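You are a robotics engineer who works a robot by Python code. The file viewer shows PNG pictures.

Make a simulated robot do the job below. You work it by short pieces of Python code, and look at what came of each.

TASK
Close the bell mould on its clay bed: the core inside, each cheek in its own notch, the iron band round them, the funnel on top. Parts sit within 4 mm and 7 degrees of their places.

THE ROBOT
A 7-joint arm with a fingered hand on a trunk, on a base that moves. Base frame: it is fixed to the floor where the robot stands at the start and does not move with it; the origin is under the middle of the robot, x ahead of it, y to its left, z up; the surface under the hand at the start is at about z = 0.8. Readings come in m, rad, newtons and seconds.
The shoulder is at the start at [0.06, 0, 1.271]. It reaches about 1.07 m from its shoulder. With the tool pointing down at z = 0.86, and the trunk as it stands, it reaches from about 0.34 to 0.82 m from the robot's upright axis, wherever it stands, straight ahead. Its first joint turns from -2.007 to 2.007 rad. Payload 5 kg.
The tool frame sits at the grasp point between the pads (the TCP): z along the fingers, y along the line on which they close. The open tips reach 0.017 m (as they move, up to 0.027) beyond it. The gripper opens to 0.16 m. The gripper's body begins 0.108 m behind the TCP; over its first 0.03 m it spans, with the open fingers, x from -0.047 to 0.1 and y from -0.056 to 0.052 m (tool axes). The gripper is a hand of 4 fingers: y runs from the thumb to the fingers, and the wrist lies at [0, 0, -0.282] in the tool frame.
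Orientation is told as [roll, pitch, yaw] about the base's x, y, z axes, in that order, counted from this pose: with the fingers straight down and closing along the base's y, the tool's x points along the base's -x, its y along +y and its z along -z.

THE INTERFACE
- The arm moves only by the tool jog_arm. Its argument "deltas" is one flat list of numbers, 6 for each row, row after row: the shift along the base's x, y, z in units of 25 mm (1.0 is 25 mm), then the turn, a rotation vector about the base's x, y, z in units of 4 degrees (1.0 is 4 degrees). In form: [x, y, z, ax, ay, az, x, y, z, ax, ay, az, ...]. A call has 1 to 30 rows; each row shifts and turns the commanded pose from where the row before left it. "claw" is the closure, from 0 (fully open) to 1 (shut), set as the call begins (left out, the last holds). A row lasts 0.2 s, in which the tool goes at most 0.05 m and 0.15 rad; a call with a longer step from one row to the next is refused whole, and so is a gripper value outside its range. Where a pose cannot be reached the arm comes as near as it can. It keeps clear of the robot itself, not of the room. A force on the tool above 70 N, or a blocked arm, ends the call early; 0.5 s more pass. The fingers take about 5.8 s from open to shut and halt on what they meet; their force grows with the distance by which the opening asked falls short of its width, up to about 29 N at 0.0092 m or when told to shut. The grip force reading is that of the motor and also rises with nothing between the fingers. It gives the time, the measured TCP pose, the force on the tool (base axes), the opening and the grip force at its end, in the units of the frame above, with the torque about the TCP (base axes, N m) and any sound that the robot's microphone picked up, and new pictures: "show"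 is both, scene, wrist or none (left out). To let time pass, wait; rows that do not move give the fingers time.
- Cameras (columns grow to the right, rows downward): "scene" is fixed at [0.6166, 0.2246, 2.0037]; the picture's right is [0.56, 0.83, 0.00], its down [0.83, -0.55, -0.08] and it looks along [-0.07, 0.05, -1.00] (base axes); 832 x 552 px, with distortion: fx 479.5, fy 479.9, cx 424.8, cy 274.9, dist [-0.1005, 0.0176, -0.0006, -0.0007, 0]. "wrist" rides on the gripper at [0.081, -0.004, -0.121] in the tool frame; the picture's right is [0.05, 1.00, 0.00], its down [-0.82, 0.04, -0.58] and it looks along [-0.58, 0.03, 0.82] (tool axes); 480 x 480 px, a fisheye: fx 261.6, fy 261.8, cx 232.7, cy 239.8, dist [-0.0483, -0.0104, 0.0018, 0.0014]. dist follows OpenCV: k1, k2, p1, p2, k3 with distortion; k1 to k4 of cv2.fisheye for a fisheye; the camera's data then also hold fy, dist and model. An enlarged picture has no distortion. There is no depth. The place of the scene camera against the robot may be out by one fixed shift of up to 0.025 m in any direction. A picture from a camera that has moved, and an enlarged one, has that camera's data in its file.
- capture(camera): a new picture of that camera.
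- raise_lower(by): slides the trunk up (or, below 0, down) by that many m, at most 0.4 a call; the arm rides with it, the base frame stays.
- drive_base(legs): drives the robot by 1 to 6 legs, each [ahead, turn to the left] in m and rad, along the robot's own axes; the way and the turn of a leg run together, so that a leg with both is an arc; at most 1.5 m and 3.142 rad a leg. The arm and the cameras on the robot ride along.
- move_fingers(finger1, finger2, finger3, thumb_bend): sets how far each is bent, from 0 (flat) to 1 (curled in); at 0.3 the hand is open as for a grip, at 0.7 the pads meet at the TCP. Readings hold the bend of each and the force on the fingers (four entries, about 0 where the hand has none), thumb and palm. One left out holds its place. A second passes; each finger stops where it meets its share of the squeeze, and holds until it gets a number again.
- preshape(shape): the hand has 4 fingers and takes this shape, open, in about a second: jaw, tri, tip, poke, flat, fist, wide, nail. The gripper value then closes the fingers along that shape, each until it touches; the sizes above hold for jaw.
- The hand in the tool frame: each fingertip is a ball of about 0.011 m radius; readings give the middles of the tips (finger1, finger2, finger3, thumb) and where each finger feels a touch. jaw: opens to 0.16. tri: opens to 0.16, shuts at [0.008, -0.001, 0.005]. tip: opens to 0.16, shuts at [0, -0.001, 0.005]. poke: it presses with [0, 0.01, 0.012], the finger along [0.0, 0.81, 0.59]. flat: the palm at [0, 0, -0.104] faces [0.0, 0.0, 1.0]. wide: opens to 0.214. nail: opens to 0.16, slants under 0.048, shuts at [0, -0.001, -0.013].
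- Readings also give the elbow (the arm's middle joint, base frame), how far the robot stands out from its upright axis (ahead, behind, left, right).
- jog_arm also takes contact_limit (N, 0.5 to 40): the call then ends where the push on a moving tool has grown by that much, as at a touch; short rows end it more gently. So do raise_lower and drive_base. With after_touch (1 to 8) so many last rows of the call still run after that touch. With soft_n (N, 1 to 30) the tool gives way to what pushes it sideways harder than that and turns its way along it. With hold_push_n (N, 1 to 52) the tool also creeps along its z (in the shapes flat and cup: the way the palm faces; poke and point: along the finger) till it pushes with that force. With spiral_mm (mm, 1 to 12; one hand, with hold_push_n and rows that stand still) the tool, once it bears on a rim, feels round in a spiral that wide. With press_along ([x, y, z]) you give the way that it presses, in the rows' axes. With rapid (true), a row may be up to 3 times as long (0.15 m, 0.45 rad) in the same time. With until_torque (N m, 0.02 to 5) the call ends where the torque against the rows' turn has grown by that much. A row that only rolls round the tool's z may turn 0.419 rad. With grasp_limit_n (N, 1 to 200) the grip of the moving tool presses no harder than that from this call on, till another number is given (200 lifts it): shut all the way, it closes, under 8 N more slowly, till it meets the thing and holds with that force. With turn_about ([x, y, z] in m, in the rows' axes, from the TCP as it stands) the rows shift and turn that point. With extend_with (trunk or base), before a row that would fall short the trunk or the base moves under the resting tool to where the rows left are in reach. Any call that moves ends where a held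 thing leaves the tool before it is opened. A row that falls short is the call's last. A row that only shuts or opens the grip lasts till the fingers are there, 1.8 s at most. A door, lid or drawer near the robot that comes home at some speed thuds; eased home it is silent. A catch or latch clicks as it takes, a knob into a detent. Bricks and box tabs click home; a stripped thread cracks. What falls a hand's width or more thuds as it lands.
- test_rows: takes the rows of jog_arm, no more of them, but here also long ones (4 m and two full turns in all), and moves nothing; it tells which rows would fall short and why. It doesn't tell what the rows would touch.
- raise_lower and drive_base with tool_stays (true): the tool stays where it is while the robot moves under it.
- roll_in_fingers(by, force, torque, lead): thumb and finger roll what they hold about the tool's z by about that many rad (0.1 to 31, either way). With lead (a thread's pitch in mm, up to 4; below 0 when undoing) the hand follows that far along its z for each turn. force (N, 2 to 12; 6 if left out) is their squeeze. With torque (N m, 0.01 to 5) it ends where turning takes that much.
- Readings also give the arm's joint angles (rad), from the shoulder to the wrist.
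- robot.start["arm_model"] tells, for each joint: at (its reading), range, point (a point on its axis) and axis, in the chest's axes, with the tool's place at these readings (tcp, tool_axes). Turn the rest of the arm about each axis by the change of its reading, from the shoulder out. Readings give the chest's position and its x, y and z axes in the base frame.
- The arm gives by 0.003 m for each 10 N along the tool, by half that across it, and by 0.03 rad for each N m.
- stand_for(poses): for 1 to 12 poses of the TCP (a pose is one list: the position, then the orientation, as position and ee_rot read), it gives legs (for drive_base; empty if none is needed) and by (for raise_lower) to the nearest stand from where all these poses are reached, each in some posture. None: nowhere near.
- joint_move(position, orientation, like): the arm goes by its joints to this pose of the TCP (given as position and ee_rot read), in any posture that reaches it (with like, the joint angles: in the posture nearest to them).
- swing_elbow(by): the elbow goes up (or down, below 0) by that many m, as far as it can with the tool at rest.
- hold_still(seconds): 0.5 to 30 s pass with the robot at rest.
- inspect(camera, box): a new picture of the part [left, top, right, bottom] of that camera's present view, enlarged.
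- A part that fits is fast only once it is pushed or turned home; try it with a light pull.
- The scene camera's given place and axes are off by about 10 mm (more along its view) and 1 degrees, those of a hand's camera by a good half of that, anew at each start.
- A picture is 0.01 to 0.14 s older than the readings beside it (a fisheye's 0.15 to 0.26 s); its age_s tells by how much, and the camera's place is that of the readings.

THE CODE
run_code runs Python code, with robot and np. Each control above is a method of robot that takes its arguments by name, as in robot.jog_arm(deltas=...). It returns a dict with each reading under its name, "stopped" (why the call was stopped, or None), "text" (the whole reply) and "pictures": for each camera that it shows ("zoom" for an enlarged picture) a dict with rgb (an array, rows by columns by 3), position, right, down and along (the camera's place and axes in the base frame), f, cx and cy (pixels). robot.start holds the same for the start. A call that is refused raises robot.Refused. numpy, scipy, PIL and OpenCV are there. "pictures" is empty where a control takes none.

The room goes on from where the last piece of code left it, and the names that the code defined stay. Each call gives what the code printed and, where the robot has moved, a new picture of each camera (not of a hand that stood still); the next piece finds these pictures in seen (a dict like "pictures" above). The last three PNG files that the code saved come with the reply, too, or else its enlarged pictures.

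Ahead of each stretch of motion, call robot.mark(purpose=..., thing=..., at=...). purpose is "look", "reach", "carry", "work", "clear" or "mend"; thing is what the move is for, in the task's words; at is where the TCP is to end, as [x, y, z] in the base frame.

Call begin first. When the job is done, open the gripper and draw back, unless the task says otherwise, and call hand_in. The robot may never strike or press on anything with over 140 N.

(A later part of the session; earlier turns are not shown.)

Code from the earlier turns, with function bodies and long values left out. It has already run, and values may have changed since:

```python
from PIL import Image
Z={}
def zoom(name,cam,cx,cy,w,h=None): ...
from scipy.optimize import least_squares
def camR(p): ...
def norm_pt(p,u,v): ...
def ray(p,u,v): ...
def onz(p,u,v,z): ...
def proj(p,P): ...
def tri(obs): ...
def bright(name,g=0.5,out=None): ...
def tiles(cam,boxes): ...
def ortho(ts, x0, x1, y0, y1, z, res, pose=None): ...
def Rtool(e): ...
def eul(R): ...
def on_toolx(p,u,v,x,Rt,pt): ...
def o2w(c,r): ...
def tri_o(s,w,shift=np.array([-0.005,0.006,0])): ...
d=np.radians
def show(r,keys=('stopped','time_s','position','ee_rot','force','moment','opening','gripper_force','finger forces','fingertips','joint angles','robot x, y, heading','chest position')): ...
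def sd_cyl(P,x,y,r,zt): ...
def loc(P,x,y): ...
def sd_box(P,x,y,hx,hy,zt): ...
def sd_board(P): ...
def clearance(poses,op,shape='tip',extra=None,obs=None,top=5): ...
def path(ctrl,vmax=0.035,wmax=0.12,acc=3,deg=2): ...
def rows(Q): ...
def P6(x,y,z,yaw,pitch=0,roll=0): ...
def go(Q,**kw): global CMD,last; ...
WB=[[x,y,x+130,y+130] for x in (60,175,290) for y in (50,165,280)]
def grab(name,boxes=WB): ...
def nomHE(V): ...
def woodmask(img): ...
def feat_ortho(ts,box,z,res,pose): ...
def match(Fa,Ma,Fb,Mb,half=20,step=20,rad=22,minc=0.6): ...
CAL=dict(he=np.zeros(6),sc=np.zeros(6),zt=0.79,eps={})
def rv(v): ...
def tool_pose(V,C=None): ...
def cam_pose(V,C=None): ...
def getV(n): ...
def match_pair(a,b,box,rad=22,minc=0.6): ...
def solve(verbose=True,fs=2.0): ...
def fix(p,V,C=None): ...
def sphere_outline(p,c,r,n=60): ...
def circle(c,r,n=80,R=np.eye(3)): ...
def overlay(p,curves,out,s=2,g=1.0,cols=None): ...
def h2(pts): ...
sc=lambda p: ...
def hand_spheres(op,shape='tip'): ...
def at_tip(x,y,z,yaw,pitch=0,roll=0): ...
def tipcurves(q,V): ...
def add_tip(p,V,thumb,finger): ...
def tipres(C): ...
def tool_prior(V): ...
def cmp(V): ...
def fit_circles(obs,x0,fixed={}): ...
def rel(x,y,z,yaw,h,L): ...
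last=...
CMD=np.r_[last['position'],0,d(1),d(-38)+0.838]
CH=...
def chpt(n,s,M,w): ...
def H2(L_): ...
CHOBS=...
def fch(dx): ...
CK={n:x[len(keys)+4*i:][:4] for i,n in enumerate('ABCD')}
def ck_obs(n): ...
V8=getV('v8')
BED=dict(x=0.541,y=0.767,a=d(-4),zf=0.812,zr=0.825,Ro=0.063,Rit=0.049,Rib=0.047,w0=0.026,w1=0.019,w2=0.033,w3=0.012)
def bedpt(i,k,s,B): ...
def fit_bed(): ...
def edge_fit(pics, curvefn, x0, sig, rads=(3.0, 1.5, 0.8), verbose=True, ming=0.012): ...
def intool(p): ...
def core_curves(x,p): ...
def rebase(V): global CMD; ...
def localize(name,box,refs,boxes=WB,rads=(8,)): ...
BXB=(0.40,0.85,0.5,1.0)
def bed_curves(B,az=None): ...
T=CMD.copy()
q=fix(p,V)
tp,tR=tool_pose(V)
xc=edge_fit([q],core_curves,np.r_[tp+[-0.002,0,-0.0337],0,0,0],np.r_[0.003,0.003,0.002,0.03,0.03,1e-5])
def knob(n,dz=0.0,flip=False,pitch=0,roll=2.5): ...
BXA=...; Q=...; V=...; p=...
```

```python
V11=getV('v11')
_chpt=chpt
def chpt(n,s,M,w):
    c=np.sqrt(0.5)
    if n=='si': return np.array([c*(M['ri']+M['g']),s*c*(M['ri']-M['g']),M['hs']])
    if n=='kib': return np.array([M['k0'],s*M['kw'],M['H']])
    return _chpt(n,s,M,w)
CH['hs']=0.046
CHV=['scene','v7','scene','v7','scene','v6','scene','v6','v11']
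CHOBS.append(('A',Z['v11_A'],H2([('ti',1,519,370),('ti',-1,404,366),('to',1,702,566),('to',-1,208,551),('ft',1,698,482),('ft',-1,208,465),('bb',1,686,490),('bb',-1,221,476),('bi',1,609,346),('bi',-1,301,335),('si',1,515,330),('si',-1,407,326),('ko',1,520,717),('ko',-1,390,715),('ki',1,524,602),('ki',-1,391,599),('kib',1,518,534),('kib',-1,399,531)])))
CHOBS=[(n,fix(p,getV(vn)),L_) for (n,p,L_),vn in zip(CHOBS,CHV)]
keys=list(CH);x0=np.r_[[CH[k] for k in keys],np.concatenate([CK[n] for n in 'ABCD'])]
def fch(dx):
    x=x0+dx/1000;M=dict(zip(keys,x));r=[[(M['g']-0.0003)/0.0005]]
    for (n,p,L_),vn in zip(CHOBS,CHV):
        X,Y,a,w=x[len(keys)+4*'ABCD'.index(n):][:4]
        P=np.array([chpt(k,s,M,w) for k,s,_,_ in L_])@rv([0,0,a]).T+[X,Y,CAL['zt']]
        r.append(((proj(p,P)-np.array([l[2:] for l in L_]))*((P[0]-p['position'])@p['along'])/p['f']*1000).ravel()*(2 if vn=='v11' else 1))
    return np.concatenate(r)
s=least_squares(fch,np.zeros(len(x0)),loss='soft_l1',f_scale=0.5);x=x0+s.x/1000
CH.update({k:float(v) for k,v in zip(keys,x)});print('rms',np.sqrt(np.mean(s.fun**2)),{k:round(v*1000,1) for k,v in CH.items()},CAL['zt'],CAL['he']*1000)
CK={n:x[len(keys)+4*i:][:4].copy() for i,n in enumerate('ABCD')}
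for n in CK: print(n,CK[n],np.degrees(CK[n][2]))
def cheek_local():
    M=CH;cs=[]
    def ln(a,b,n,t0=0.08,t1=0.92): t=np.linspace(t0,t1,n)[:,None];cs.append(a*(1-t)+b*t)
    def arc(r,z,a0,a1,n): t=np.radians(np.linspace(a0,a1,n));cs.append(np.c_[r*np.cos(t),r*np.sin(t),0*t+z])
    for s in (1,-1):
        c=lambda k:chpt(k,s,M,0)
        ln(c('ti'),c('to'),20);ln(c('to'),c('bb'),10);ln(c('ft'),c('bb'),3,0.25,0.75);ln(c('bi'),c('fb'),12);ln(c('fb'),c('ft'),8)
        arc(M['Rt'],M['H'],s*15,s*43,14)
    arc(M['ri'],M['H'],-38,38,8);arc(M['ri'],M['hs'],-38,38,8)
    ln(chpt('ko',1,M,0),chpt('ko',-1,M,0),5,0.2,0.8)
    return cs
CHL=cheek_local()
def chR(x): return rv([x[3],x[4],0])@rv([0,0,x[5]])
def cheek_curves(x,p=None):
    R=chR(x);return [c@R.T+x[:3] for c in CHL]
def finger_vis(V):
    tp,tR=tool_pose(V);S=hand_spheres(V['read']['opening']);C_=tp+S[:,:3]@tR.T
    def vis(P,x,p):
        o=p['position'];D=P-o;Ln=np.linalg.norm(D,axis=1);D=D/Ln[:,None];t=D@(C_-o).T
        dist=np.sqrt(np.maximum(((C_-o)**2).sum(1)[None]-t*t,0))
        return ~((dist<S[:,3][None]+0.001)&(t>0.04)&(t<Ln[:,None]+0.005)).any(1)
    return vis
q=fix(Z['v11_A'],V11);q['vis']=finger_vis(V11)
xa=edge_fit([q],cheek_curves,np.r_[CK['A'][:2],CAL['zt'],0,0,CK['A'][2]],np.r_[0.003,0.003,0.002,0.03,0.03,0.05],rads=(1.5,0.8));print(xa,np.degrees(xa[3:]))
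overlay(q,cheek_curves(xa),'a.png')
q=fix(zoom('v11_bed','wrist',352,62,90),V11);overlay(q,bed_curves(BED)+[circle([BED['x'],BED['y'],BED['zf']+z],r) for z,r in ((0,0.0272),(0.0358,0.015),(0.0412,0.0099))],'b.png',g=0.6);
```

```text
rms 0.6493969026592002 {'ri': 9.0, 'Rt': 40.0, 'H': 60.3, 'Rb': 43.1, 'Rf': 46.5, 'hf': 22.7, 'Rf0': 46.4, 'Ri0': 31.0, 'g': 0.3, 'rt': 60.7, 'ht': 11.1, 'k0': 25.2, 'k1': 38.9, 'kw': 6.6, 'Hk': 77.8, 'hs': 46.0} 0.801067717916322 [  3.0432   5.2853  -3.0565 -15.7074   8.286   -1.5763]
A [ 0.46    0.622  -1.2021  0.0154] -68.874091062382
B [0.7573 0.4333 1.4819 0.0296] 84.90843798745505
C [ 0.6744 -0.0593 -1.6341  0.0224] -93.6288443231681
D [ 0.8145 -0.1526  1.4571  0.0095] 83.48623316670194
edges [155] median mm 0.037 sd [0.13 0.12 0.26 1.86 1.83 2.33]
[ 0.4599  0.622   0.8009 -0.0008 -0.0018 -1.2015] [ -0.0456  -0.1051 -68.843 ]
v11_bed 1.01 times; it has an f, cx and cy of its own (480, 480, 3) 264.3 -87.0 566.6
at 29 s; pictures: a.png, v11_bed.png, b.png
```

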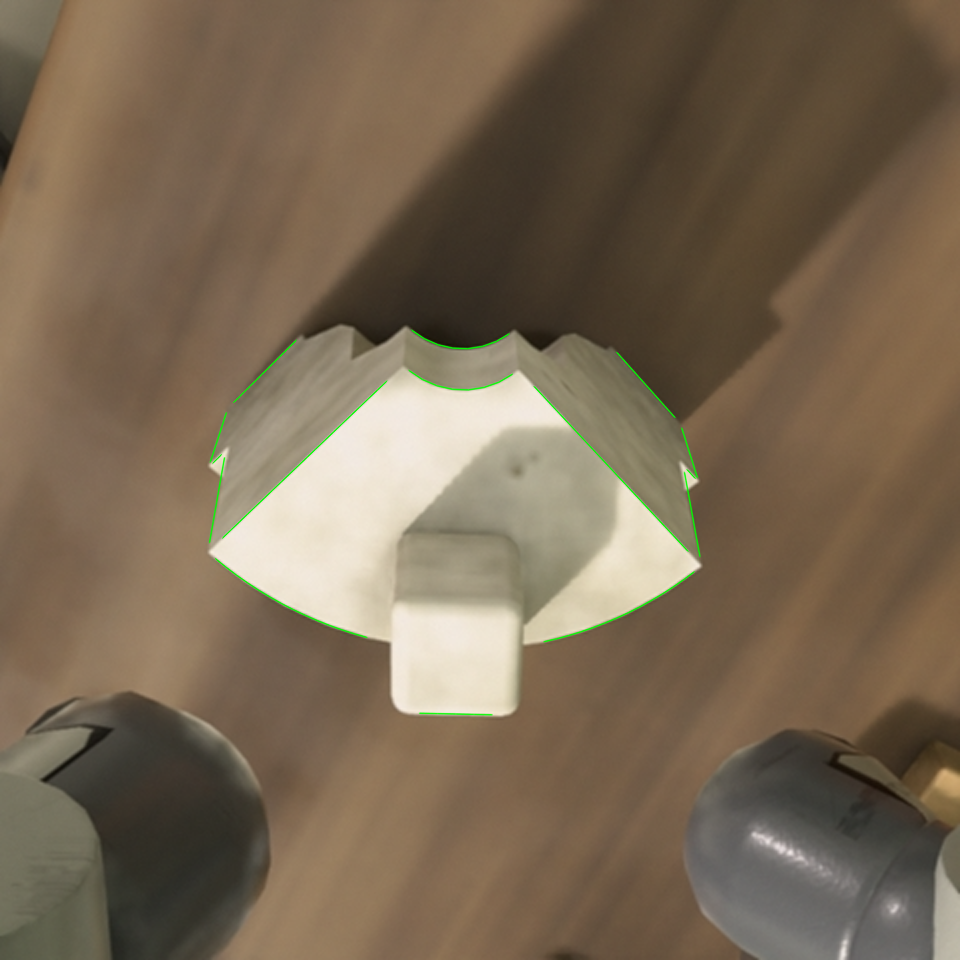

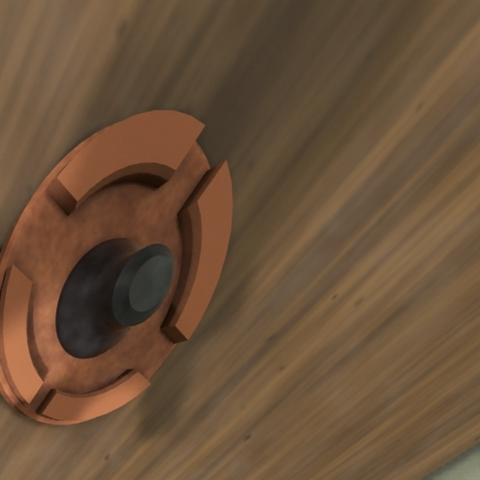

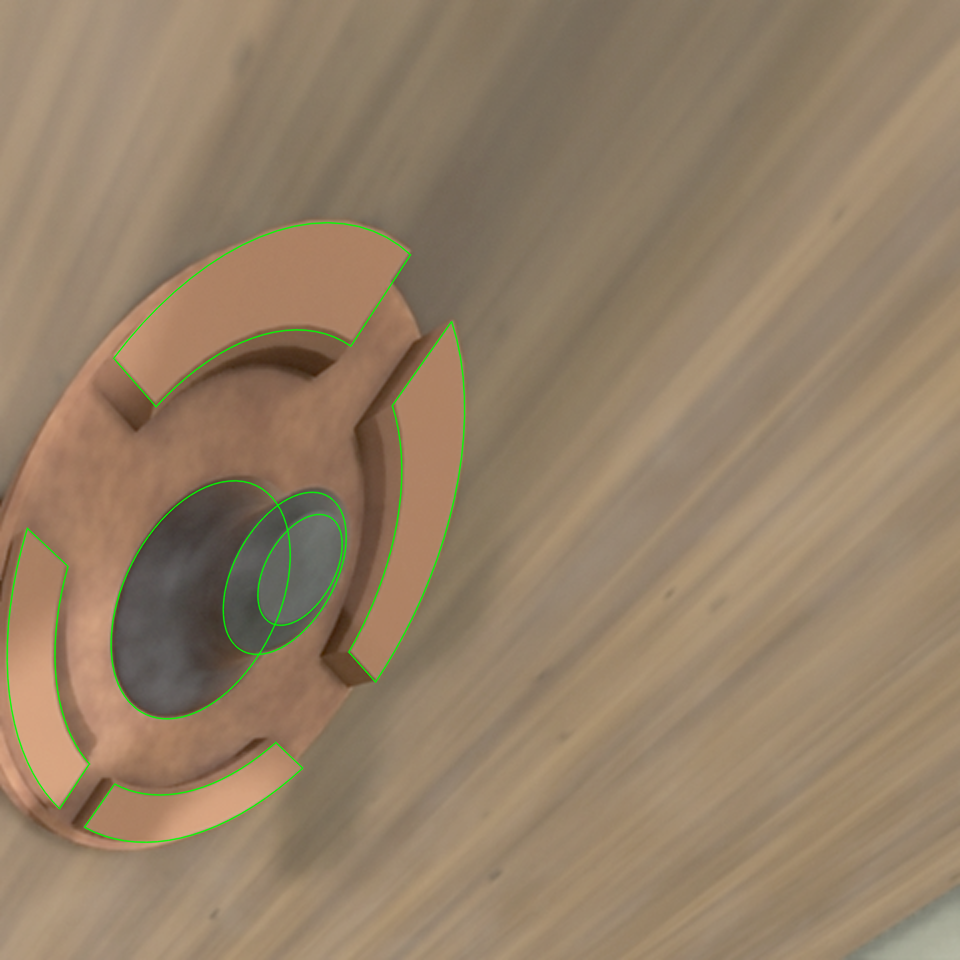

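```python
TIP=np.array([0,-0.001,0.005]);RK=0.032
def knob_of(x,dz=0.0,turn=0,pitch=0,roll=2.5):
    c=x[:3]+chR(x)@[RK,0,0.0732];return at_tip(c[0],c[1],c[2]+dz,np.degrees(x[5])+turn,pitch,roll)
def see_cheek(V,x0,name=None,rads=(3,1.5,0.8),out='a.png',w=130,sig=np.r_[0.003,0.003,0.002,0.03,0.03,0.05],extra=[]):
    uv=proj(fix(V['full'],V),[x0[:3]+chR(x0)@[0.028,0,0.05]])[0]
    p=zoom(name or V['name']+'_ch','wrist',uv[0],uv[1],w);q=fix(p,V);q['vis']=finger_vis(V)
    x=edge_fit([q],cheek_curves,x0,sig,rads=rads);print('cheek',x[:3],np.degrees(x[3:]))
    overlay(q,cheek_curves(x)+extra,out);return x
def knob_in_tool(V,x):
    tp,tR=tool_pose(V);return (tR.T@(x[:3]+chR(x)@[RK,0,0.0732]-tp)-TIP)*1000
rebase(V11)
G=knob_of(xa)
robot.mark(purpose='reach',thing='cheek',at=G[:3].tolist())
go(path([CMD,G+[0,0,0.02,0,0,0],G],vmax=0.015),claw=0.82)
V=localize('v12',BXA,['scene','v8'])
xa=see_cheek(V,xa);print(knob_in_tool(V,xa))
```

```text
CMD [0.4721 0.5924 0.8792] [  2.5     0.    -68.843] err mm [-1.1772 -0.9476 -1.1996] rot err deg [-0.084   0.3751  0.0883]
stopped None
time_s 30.3
position [0.4709, 0.5915, 0.878]
ee_rot [0.037, 0.001, -1.2]
force [0.0, -0.2, -0.5]
moment [0.0, 0.02, 0.01]
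opening 0.0282
gripper_force 0.0
finger forces [0.0, 0.1, 0.1, 0.0, 0.0, 0.0]
fingertips [[0.03, 0.1251, -0.0149], [-0.0004, 0.0245, 0.0061], [-0.0298, 0.1237, -0.0125], [-0.0002, -0.0267, 0.0044]]
joint angles [-0.271, 0.822, -0.199, 1.944, 0.239, 0.433, 0.168]
robot x, y, heading [0.1316, 0.1473, 0.836]
chest position [0.1315, 0.145, 1.2713]
EXTRA joints allow a turn about the tool's z of [3.84, -4.189]
v12 scene 80 median shift [-0.1917 -0.609 ]
v12 v8 28 median shift [-0.288  -0.2553]
v12 read [-0.57 -0.03 -0.82] [ 1.6  1.2 -0.6]
v12 camd [ 0.68 -0.31 -0.86] [-0.2  1.8  0.9]
v12 cmd [0.6  0.92 0.38] [ 3.1 -5.3 -2.2]
v12_ch 3.38 times; it has an f, cx and cy of its own (480, 480, 3) 884.9 292.8 368.9
edges [122] median mm 0.046 sd [0.19 0.14 0.31 2.05 2.2  3.44]
cheek [0.4601 0.6219 0.8007] [  0.0503  -0.029  -68.9126]
[ 0.387   1.0499 -0.0072]
at 30 s; pictures: scene, wrist, v12_ch.png, a.png
```

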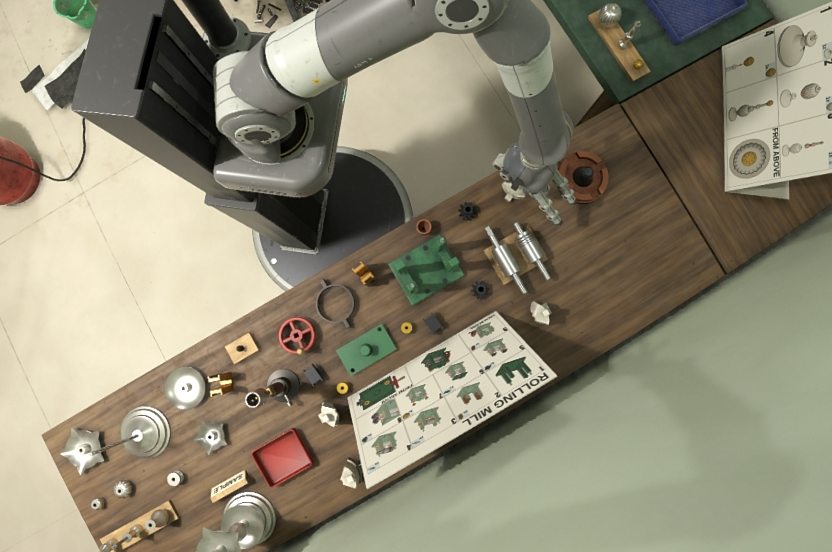

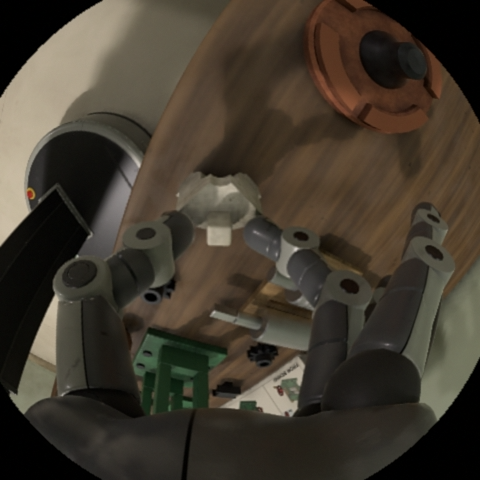

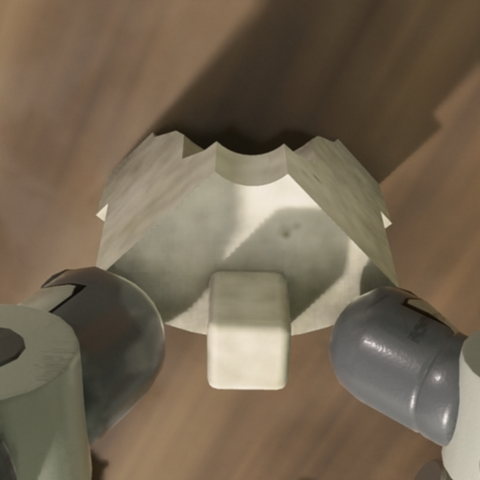

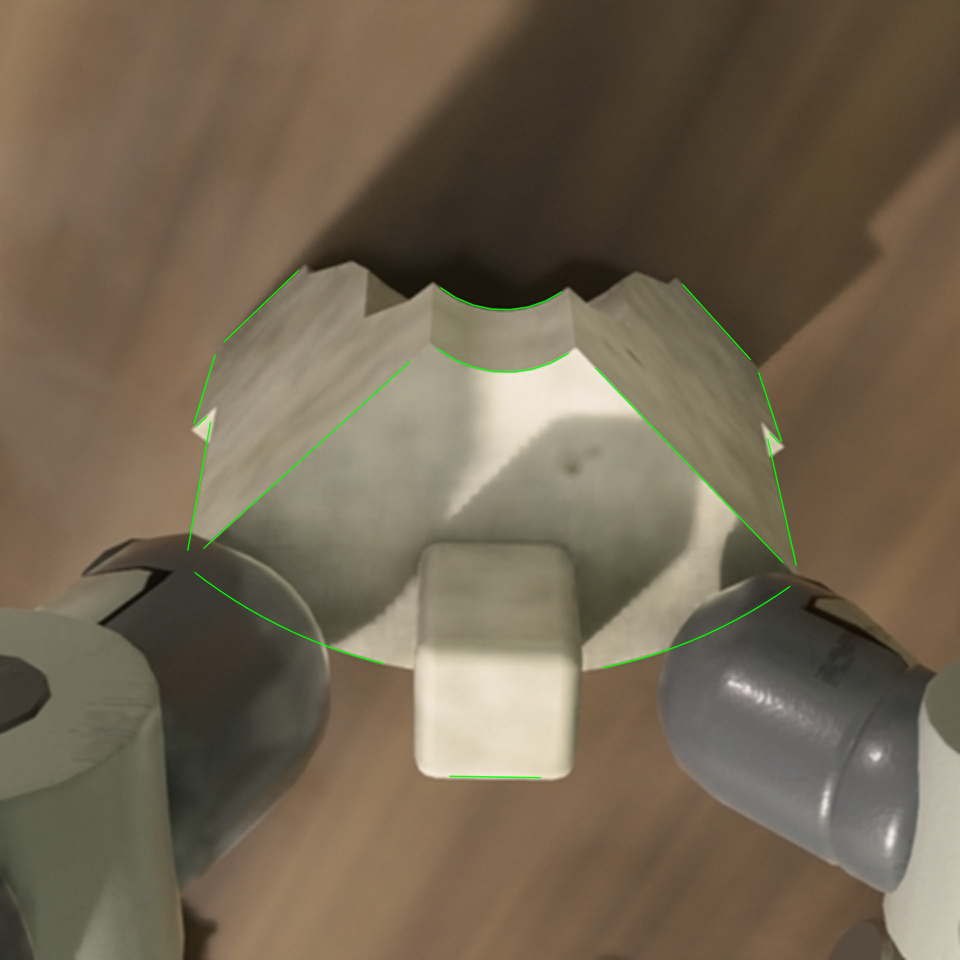

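```python
rebase(V)
robot.mark(purpose='reach',thing='cheek',at=CMD[:3].tolist())
go([CMD,CMD],claw=1.0,grasp_limit_n=14)
def quick(name):
    V=grab(name,[]);V['prior']=(CMD[:3].copy(),Rtool(last['ee_rot']));return V
V=quick('v13');xa=see_cheek(V,xa,out='b.png');print(knob_in_tool(V,xa))
if 0.007<last['opening']<0.016 and np.abs(xa[3:5]).max()<d(3):
    robot.mark(purpose='carry',thing='cheek',at=[0.544,0.793,0.895])
    go(path([CMD,CMD+[0,0,0.03,0,0,0]],vmax=0.015))
    V=quick('v14');xa=see_cheek(V,xa+[0,0,0.03,0,0,0]);print(knob_in_tool(V,xa))
```

```text
CMD [0.4715 0.5915 0.8788] [  2.5     0.    -68.843] err mm [-1.0731 -0.2305 -0.8214] rot err deg [-0.2203  0.568   0.0881]
stopped None
time_s 31.8
position [0.4704, 0.5913, 0.878]
ee_rot [0.033, 0.0, -1.2]
force [0.1, 0.2, 0.9]
moment [-0.07, 0.1, 0.0]
opening 0.0179
gripper_force 14.2
finger forces [0.0, 13.1, 0.0, 0.0, 12.2, 0.0]
fingertips [[0.0298, 0.1117, -0.004], [0.0003, 0.0166, 0.0046], [-0.0307, 0.1083, -0.0028], [0.0001, -0.0225, 0.0037]]
joint angles [-0.269, 0.822, -0.199, 1.944, 0.239, 0.436, 0.168]
robot x, y, heading [0.1316, 0.1473, 0.836]
chest position [0.1313, 0.1449, 1.2713]
EXTRA mean force [-0.08, -0.09, 0.08]
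EXTRA touch [None, [-0.0003, 0.0104, 0.0084], None, [0.0047, -0.0254, 0.0188]]
EXTRA joints allow a turn about the tool's z of [3.84, -4.189]
v13_ch 3.38 times; it has an f, cx and cy of its own (480, 480, 3) 884.9 292.8 368.9
edges [120] median mm 0.052 sd [0.19 0.15 0.44 2.18 2.27 3.55]
cheek [0.4646 0.6228 0.8014] [  0.0612  -0.9719 -71.0497]
[ 0.0497  3.3259 -0.8539]
at 32 s; pictures: scene, wrist, v13_ch.png, b.png
```

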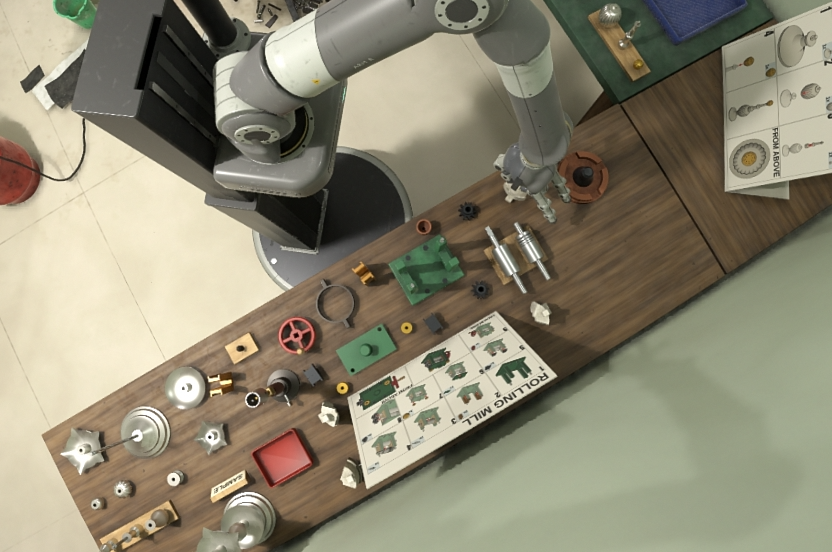

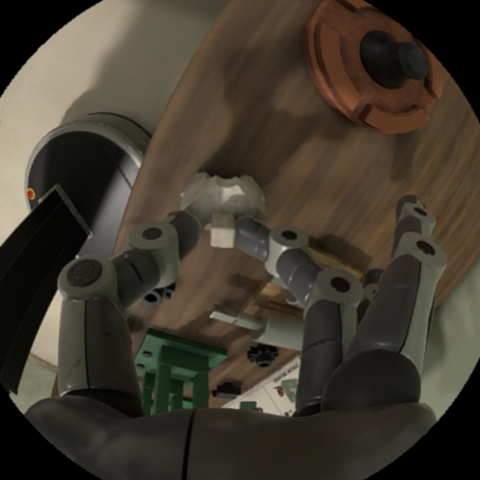

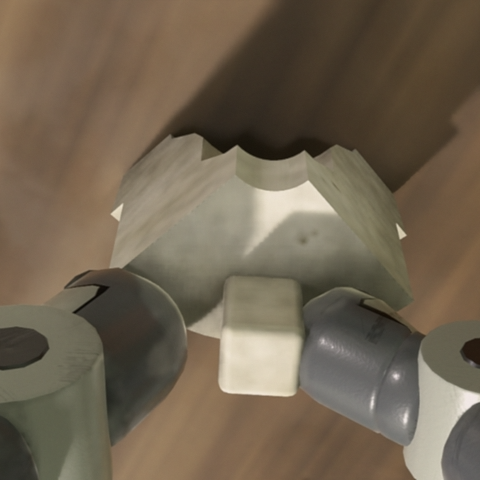

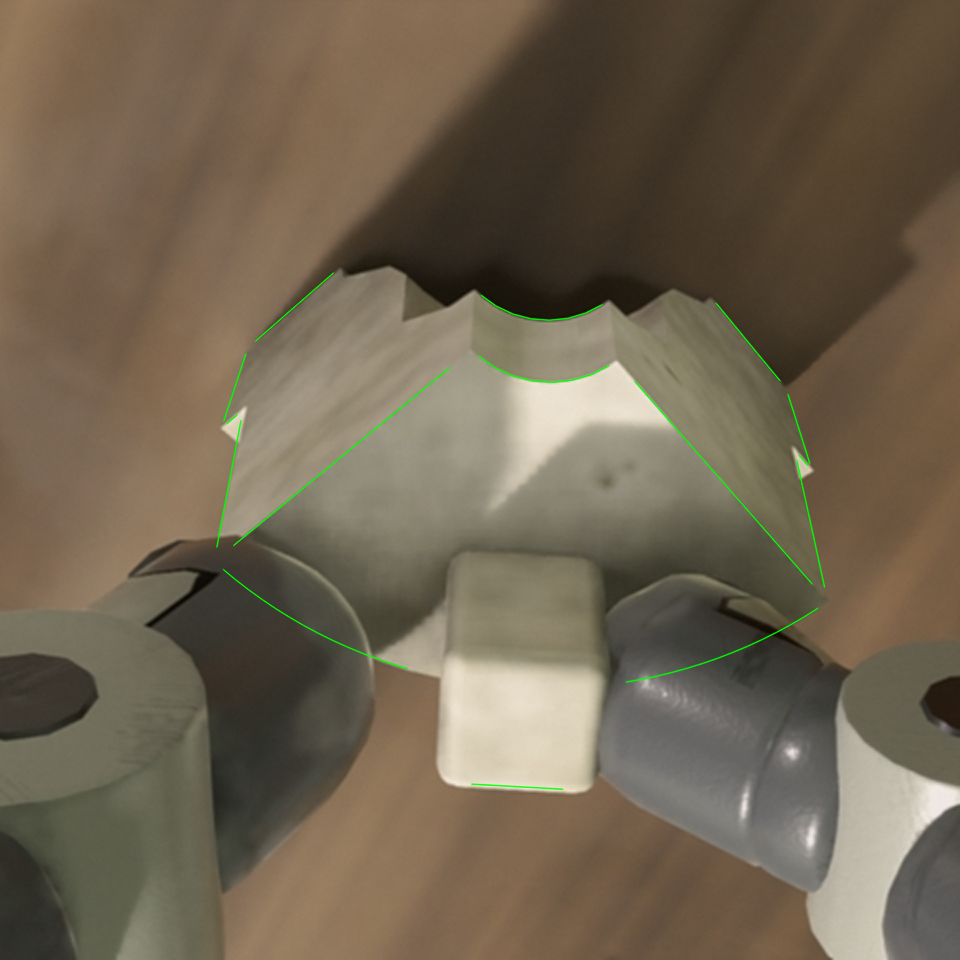

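```python
zoom('th','wrist',178,228,60);bright('th',0.6)
zoom('fg','wrist',255,234,56);bright('fg',0.6)
a=Z['s_now']['rgb'][190:330,120:480];Image.fromarray(((a/255.)**0.7*255).astype(np.uint8)).resize((1440,560),Image.BICUBIC).save('c.png')
```

```text
th 6.84 times; it has an f, cx and cy of its own (480, 480, 3) 1790.6 629.9 325.4
fg 6.84 times; it has an f, cx and cy of its own (480, 480, 3) 1790.6 83.6 280.7
at 32 s; pictures: fg.png, fg_b.png, c.png
```

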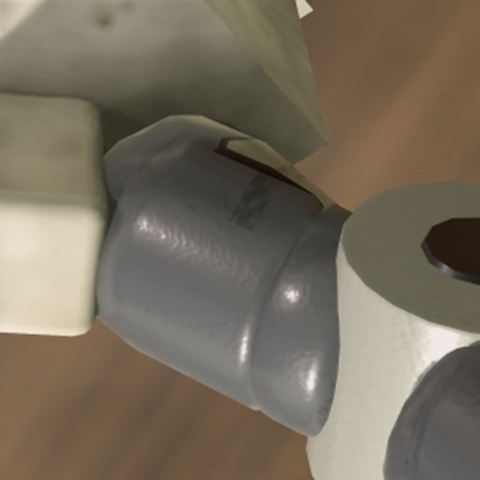

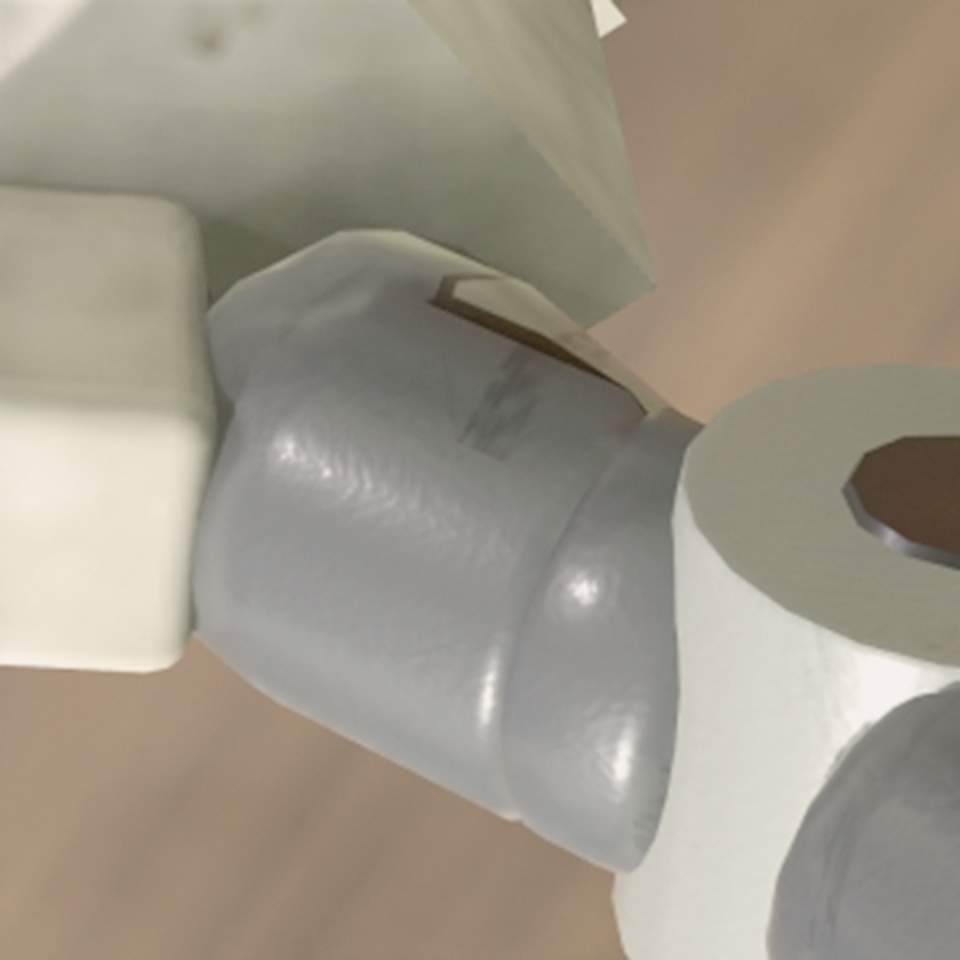

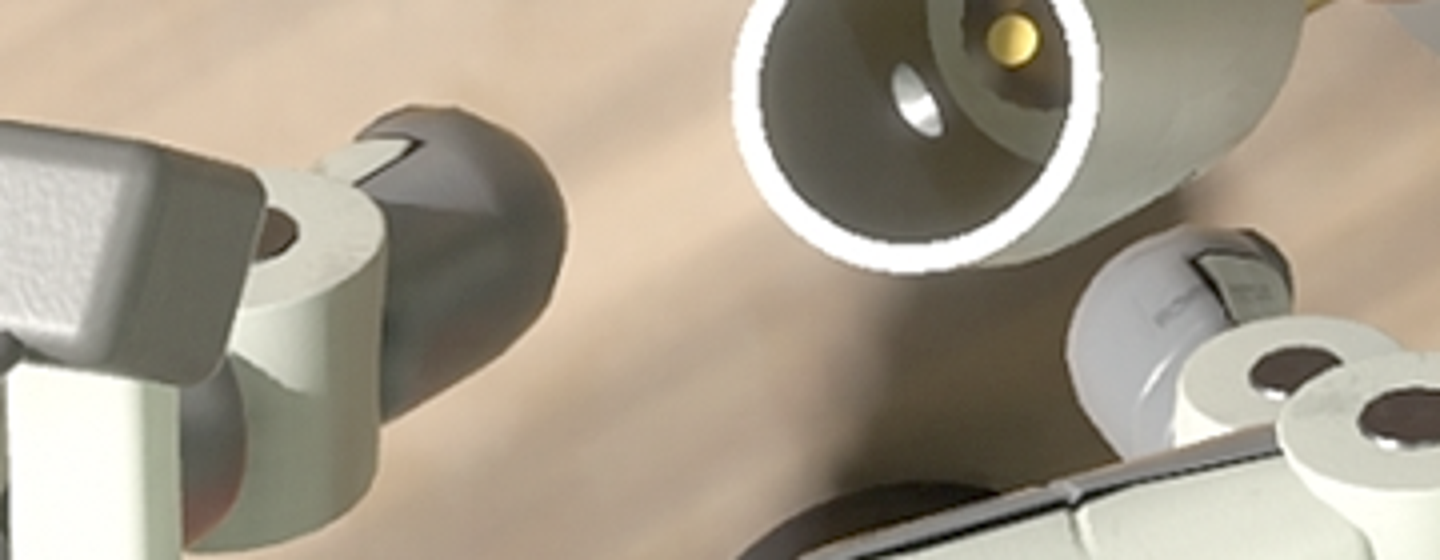

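View /workdir/runs/start0/th_b.png

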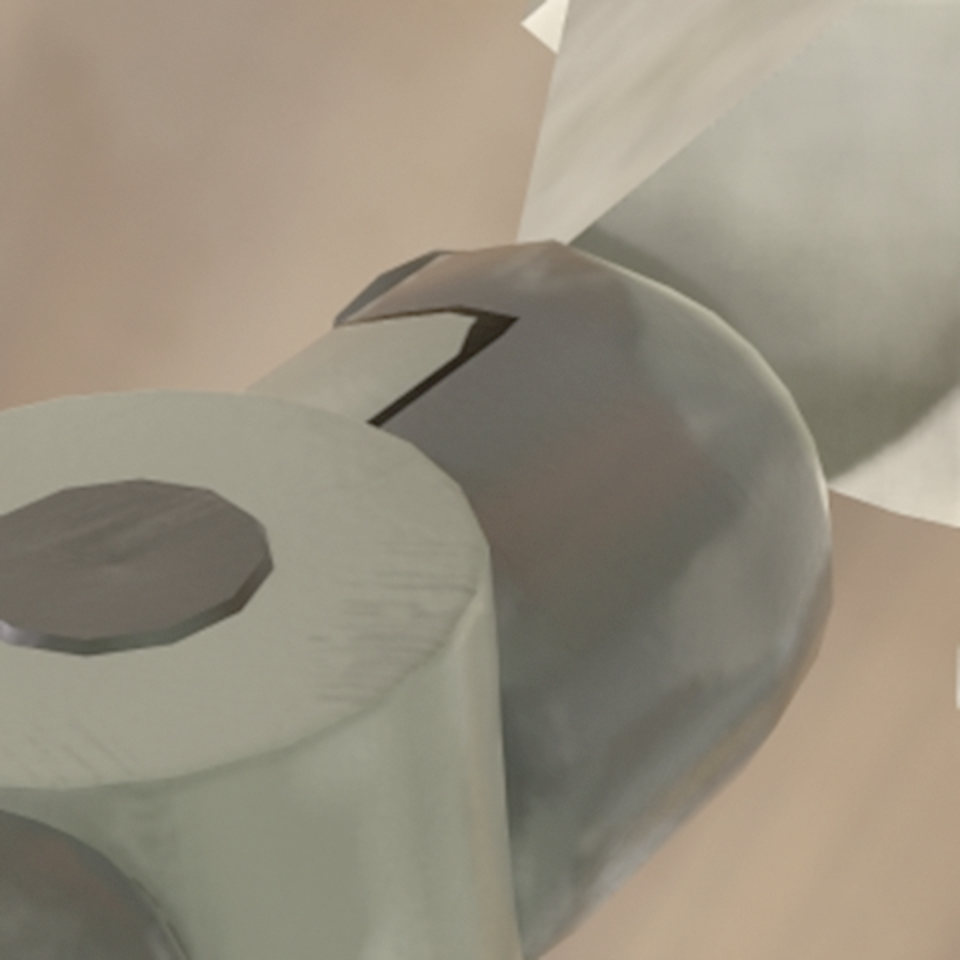

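```python
GZ=0.0758
def knob_of(x,dz=0.0,turn=0,pitch=0,roll=1.5):
    c=x[:3]+chR(x)@[RK,0,GZ];return at_tip(c[0],c[1],c[2]+dz,np.degrees(x[5])+turn,pitch,roll)
def knob_in_tool(V,x):
    tp,tR=tool_pose(V);return (tR.T@(x[:3]+chR(x)@[RK,0,GZ]-tp)-TIP)*1000
xg=xa.copy();xg[2]=0.8007;xg[3:5]=0
G=knob_of(xg)
robot.mark(purpose='mend',thing='cheek',at=G[:3].tolist())
go([CMD,CMD],claw=0.83)
go(path([CMD,G],vmax=0.003,acc=1))
V=localize('v14',BXA,['scene','v8'])
xa=see_cheek(V,xg);print(knob_in_tool(V,xa))
```

```text
CMD [0.4715 0.5915 0.8788] [  2.5     0.    -68.843] err mm [-0.5731 -0.1305 -0.9214] rot err deg [-0.1374  0.3543  0.0881]
stopped None
time_s 32.8
position [0.4709, 0.5914, 0.8779]
ee_rot [0.037, 0.0, -1.2]
force [-0.4, -0.9, 0.6]
moment [-0.01, 0.04, -0.01]
opening 0.0275
gripper_force 0.1
finger forces [0.0, 0.1, 0.0, 0.0, 0.0, 0.0]
fingertips [[0.0295, 0.1247, -0.0154], [0.0004, 0.0242, 0.0064], [-0.0301, 0.1251, -0.0149], [0.0005, -0.026, 0.0042]]
joint angles [-0.271, 0.822, -0.199, 1.946, 0.241, 0.433, 0.168]
robot x, y, heading [0.1316, 0.1473, 0.836]
chest position [0.1314, 0.145, 1.2713]
EXTRA mean force [-0.21, -0.1, -0.13]
EXTRA joints allow a turn about the tool's z of [3.84, -4.189]
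CMD [0.4758 0.5928 0.8815] [  1.5      0.     -71.0497] err mm [ 0.8862  1.0709 -0.8245] rot err deg [ 0.0152 -0.0444 -0.0544]
stopped None
time_s 33.7
position [0.4767, 0.5939, 0.8807]
ee_rot [0.027, 0.0, -1.241]
force [0.2, 0.1, 0.3]
moment [-0.03, 0.02, 0.01]
opening 0.0267
gripper_force 0.1
finger forces [0.0, 0.0, 0.0, 0.0, 0.0, 0.0]
fingertips [[0.0295, 0.1247, -0.0154], [0.0004, 0.0237, 0.0053], [-0.0301, 0.1251, -0.0149], [0.0005, -0.026, 0.0042]]
joint angles [-0.272, 0.826, -0.211, 1.925, 0.243, 0.468, 0.185]
robot x, y, heading [0.1316, 0.1473, 0.836]
chest position [0.1314, 0.1448, 1.2713]
EXTRA joints allow a turn about the tool's z of [3.665, -4.189]
v14 scene 89 median shift [-1.2002  2.2726]
v14 v8 40 median shift [-0.9888  1.647 ]
v14 read [ 0.64 -0.13 -0.23] [-0.  -1.6 -6.8]
v14 camd [ 0.46 -1.56  0.84] [-1.4 -2.  -6. ]
v14 cmd [-0.25 -1.2   0.6 ] [-0.3 -0.8 -5.9]
v14_ch 3.38 times; it has an f, cx and cy of its own (480, 480, 3) 884.9 300.7 365.1
edges [121] median mm 0.046 sd [0.2  0.14 0.33 2.15 2.21 3.65]
cheek [0.4648 0.6235 0.801 ] [ -0.007    0.1061 -70.7487]
[-0.4746  0.1131 -0.8986]
at 34 s; pictures: scene, wrist, v14_ch.png, a.png
```

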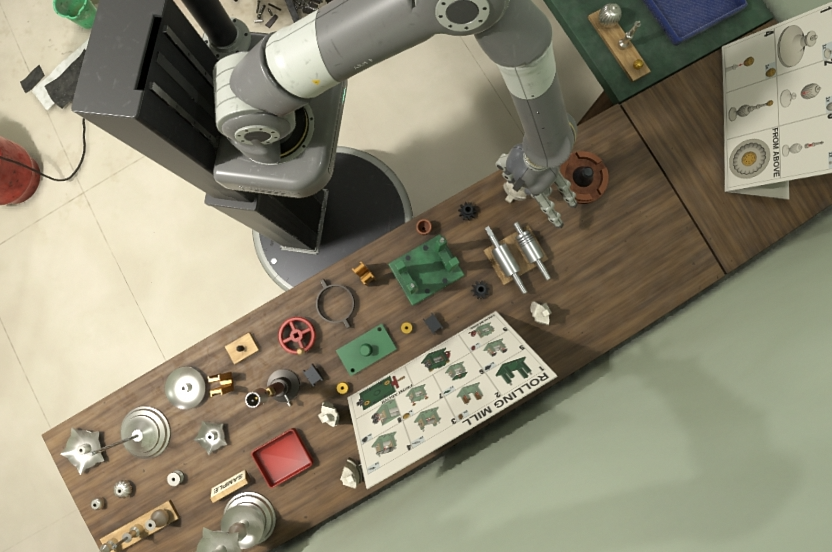

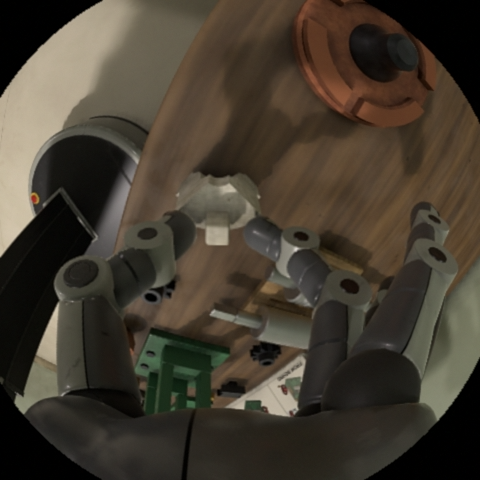

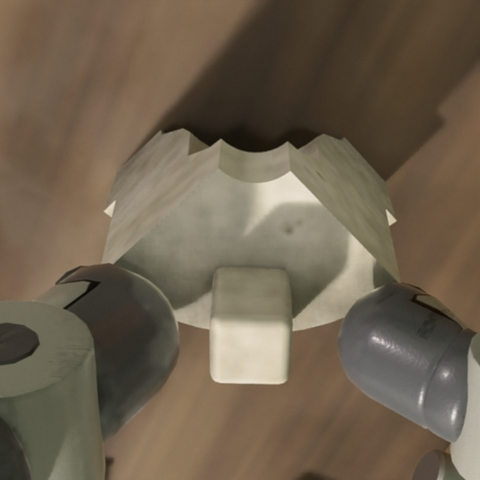

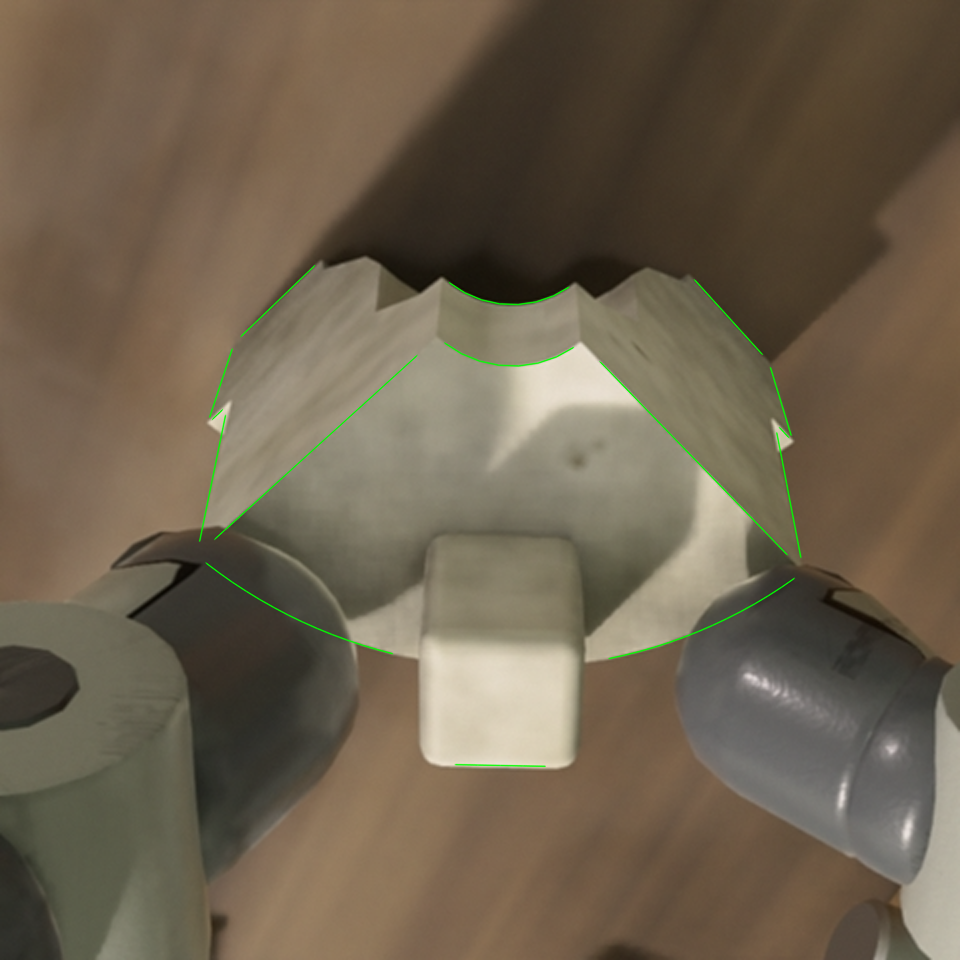

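```python
rebase(V)
T=CMD+[0,0,0.0008,0,0,0]
go([CMD,T,T,T,T],claw=1.0,grasp_limit_n=12)
V=quick('v15');xa=see_cheek(V,xa,out='b.png');print(knob_in_tool(V,xa))
```

```text
CMD [0.4761 0.594  0.8817] [  1.5      0.     -71.0497] err mm [ 0.5409 -0.0339 -0.5278] rot err deg [ 0.0152 -0.0444 -0.0544]
stopped None
time_s 35.8
position [0.4766, 0.594, 0.8812]
ee_rot [0.027, 0.0, -1.241]
force [-0.3, -0.1, -0.2]
moment [0.01, -0.02, 0.0]
opening 0.0099
gripper_force 12.3
finger forces [0.0, 10.6, 0.0, 0.1, 10.9, 0.0]
fingertips [[0.0298, 0.0996, 0.0022], [-0.0007, 0.0149, 0.0057], [-0.0304, 0.0988, 0.0023], [0.0005, -0.0165, 0.0036]]
joint angles [-0.272, 0.826, -0.213, 1.925, 0.243, 0.468, 0.187]
robot x, y, heading [0.1316, 0.1473, 0.836]
chest position [0.1314, 0.145, 1.2713]
EXTRA mean force [-0.31, 0.02, -0.25]
EXTRA touch [None, [0.0001, 0.0066, 0.0057], None, [0.0, -0.0072, 0.0039]]
EXTRA joints allow a turn about the tool's z of [3.665, -4.189]
v15_ch 3.38 times; it has an f, cx and cy of its own (480, 480, 3) 884.1 296.7 368.7
edges [129] median mm 0.041 sd [0.18 0.13 0.36 2.06 1.95 3.17]
cheek [0.465  0.6237 0.801 ] [ -0.5289   0.6335 -70.5308]
[ 0.0147  1.33   -0.2301]
at 36 s; pictures: scene, wrist, v15_ch.png, b.png
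```

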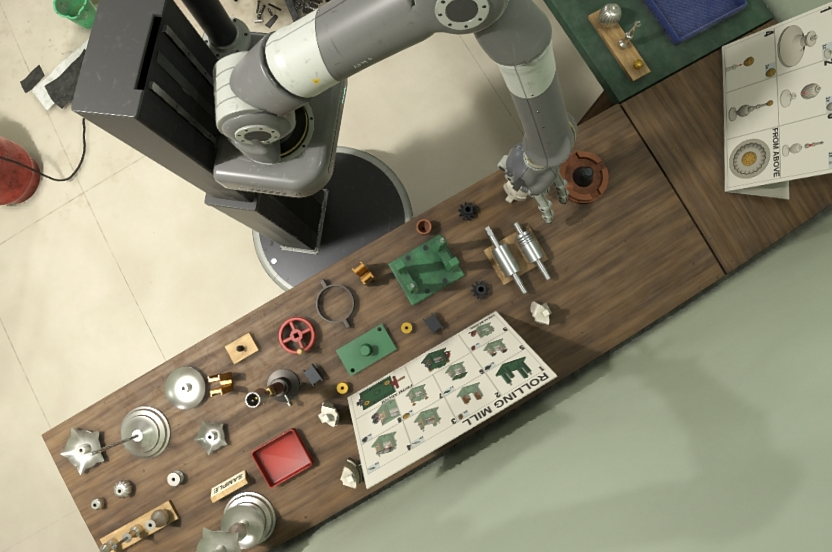

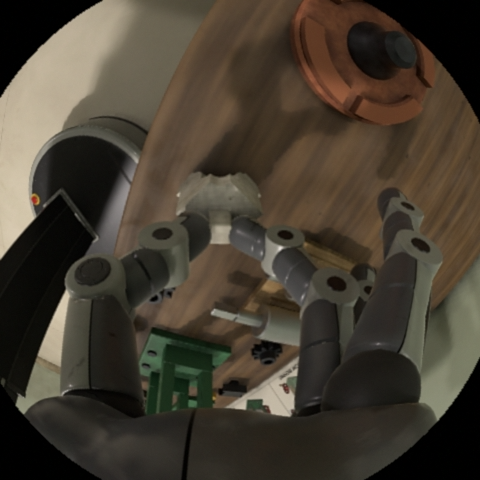

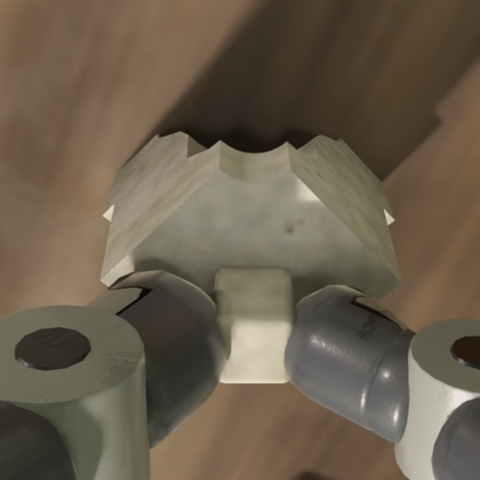

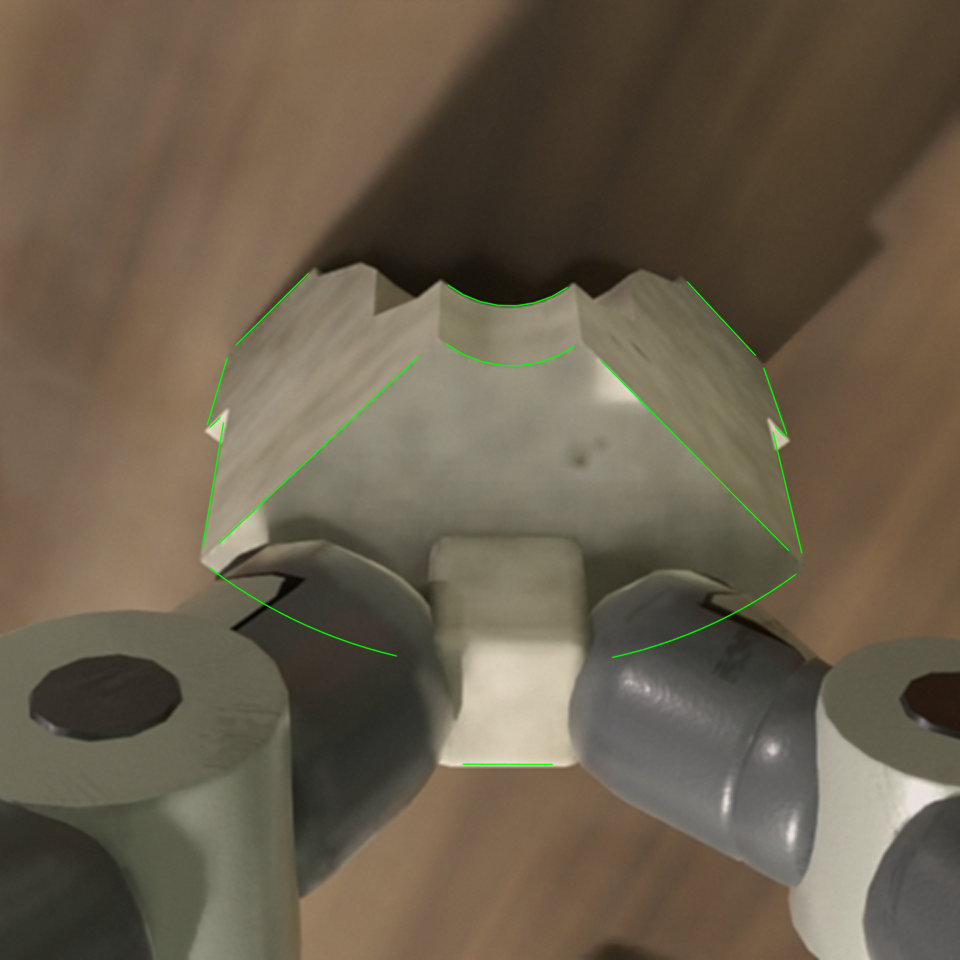

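```python
robot.mark(purpose='carry',thing='cheek',at=[0.544,0.793,0.897])
go(path([CMD,CMD+[0,0,0.025,0,0,0]],vmax=0.012))
V=quick('v16');xa=see_cheek(V,xa+[0,0,0.025,0,0,0]);print(knob_in_tool(V,xa))
```

```text
CMD [0.4761 0.594  0.9067] [  1.5      0.     -71.0497] err mm [ 0.5409 -0.7339 -1.6278] rot err deg [ 0.0152 -0.0444 -0.0544]
stopped None
time_s 37.3
position [0.4766, 0.5933, 0.9051]
ee_rot [0.027, 0.0, -1.241]
force [0.1, -0.8, -0.5]
moment [0.01, 0.04, 0.01]
opening 0.0095
gripper_force 12.1
finger forces [0.0, 10.6, 0.0, 0.0, 10.6, 0.1]
fingertips [[0.0293, 0.0949, 0.0037], [-0.0007, 0.0149, 0.0057], [-0.0306, 0.0946, 0.0039], [0.0005, -0.0165, 0.0036]]
joint angles [-0.291, 0.771, -0.234, 1.941, 0.215, 0.515, 0.187]
robot x, y, heading [0.1316, 0.1473, 0.836]
chest position [0.1314, 0.1451, 1.2713]
EXTRA touch [None, [0.0, 0.0072, 0.006], None, [-0.0003, -0.0075, 0.004]]
EXTRA joints allow a turn about the tool's z of [3.665, -4.189]
v16_ch 3.38 times; it has an f, cx and cy of its own (480, 480, 3) 884.1 293.0 372.4
edges [129] median mm 0.049 sd [0.18 0.13 0.35 2.02 1.89 3.14]
cheek [0.4649 0.6237 0.8262] [ -0.5462   0.6851 -70.5464]
[ 0.0749  1.3248 -0.3713]
at 37 s; pictures: scene, wrist, v16_ch.png, a.png
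```

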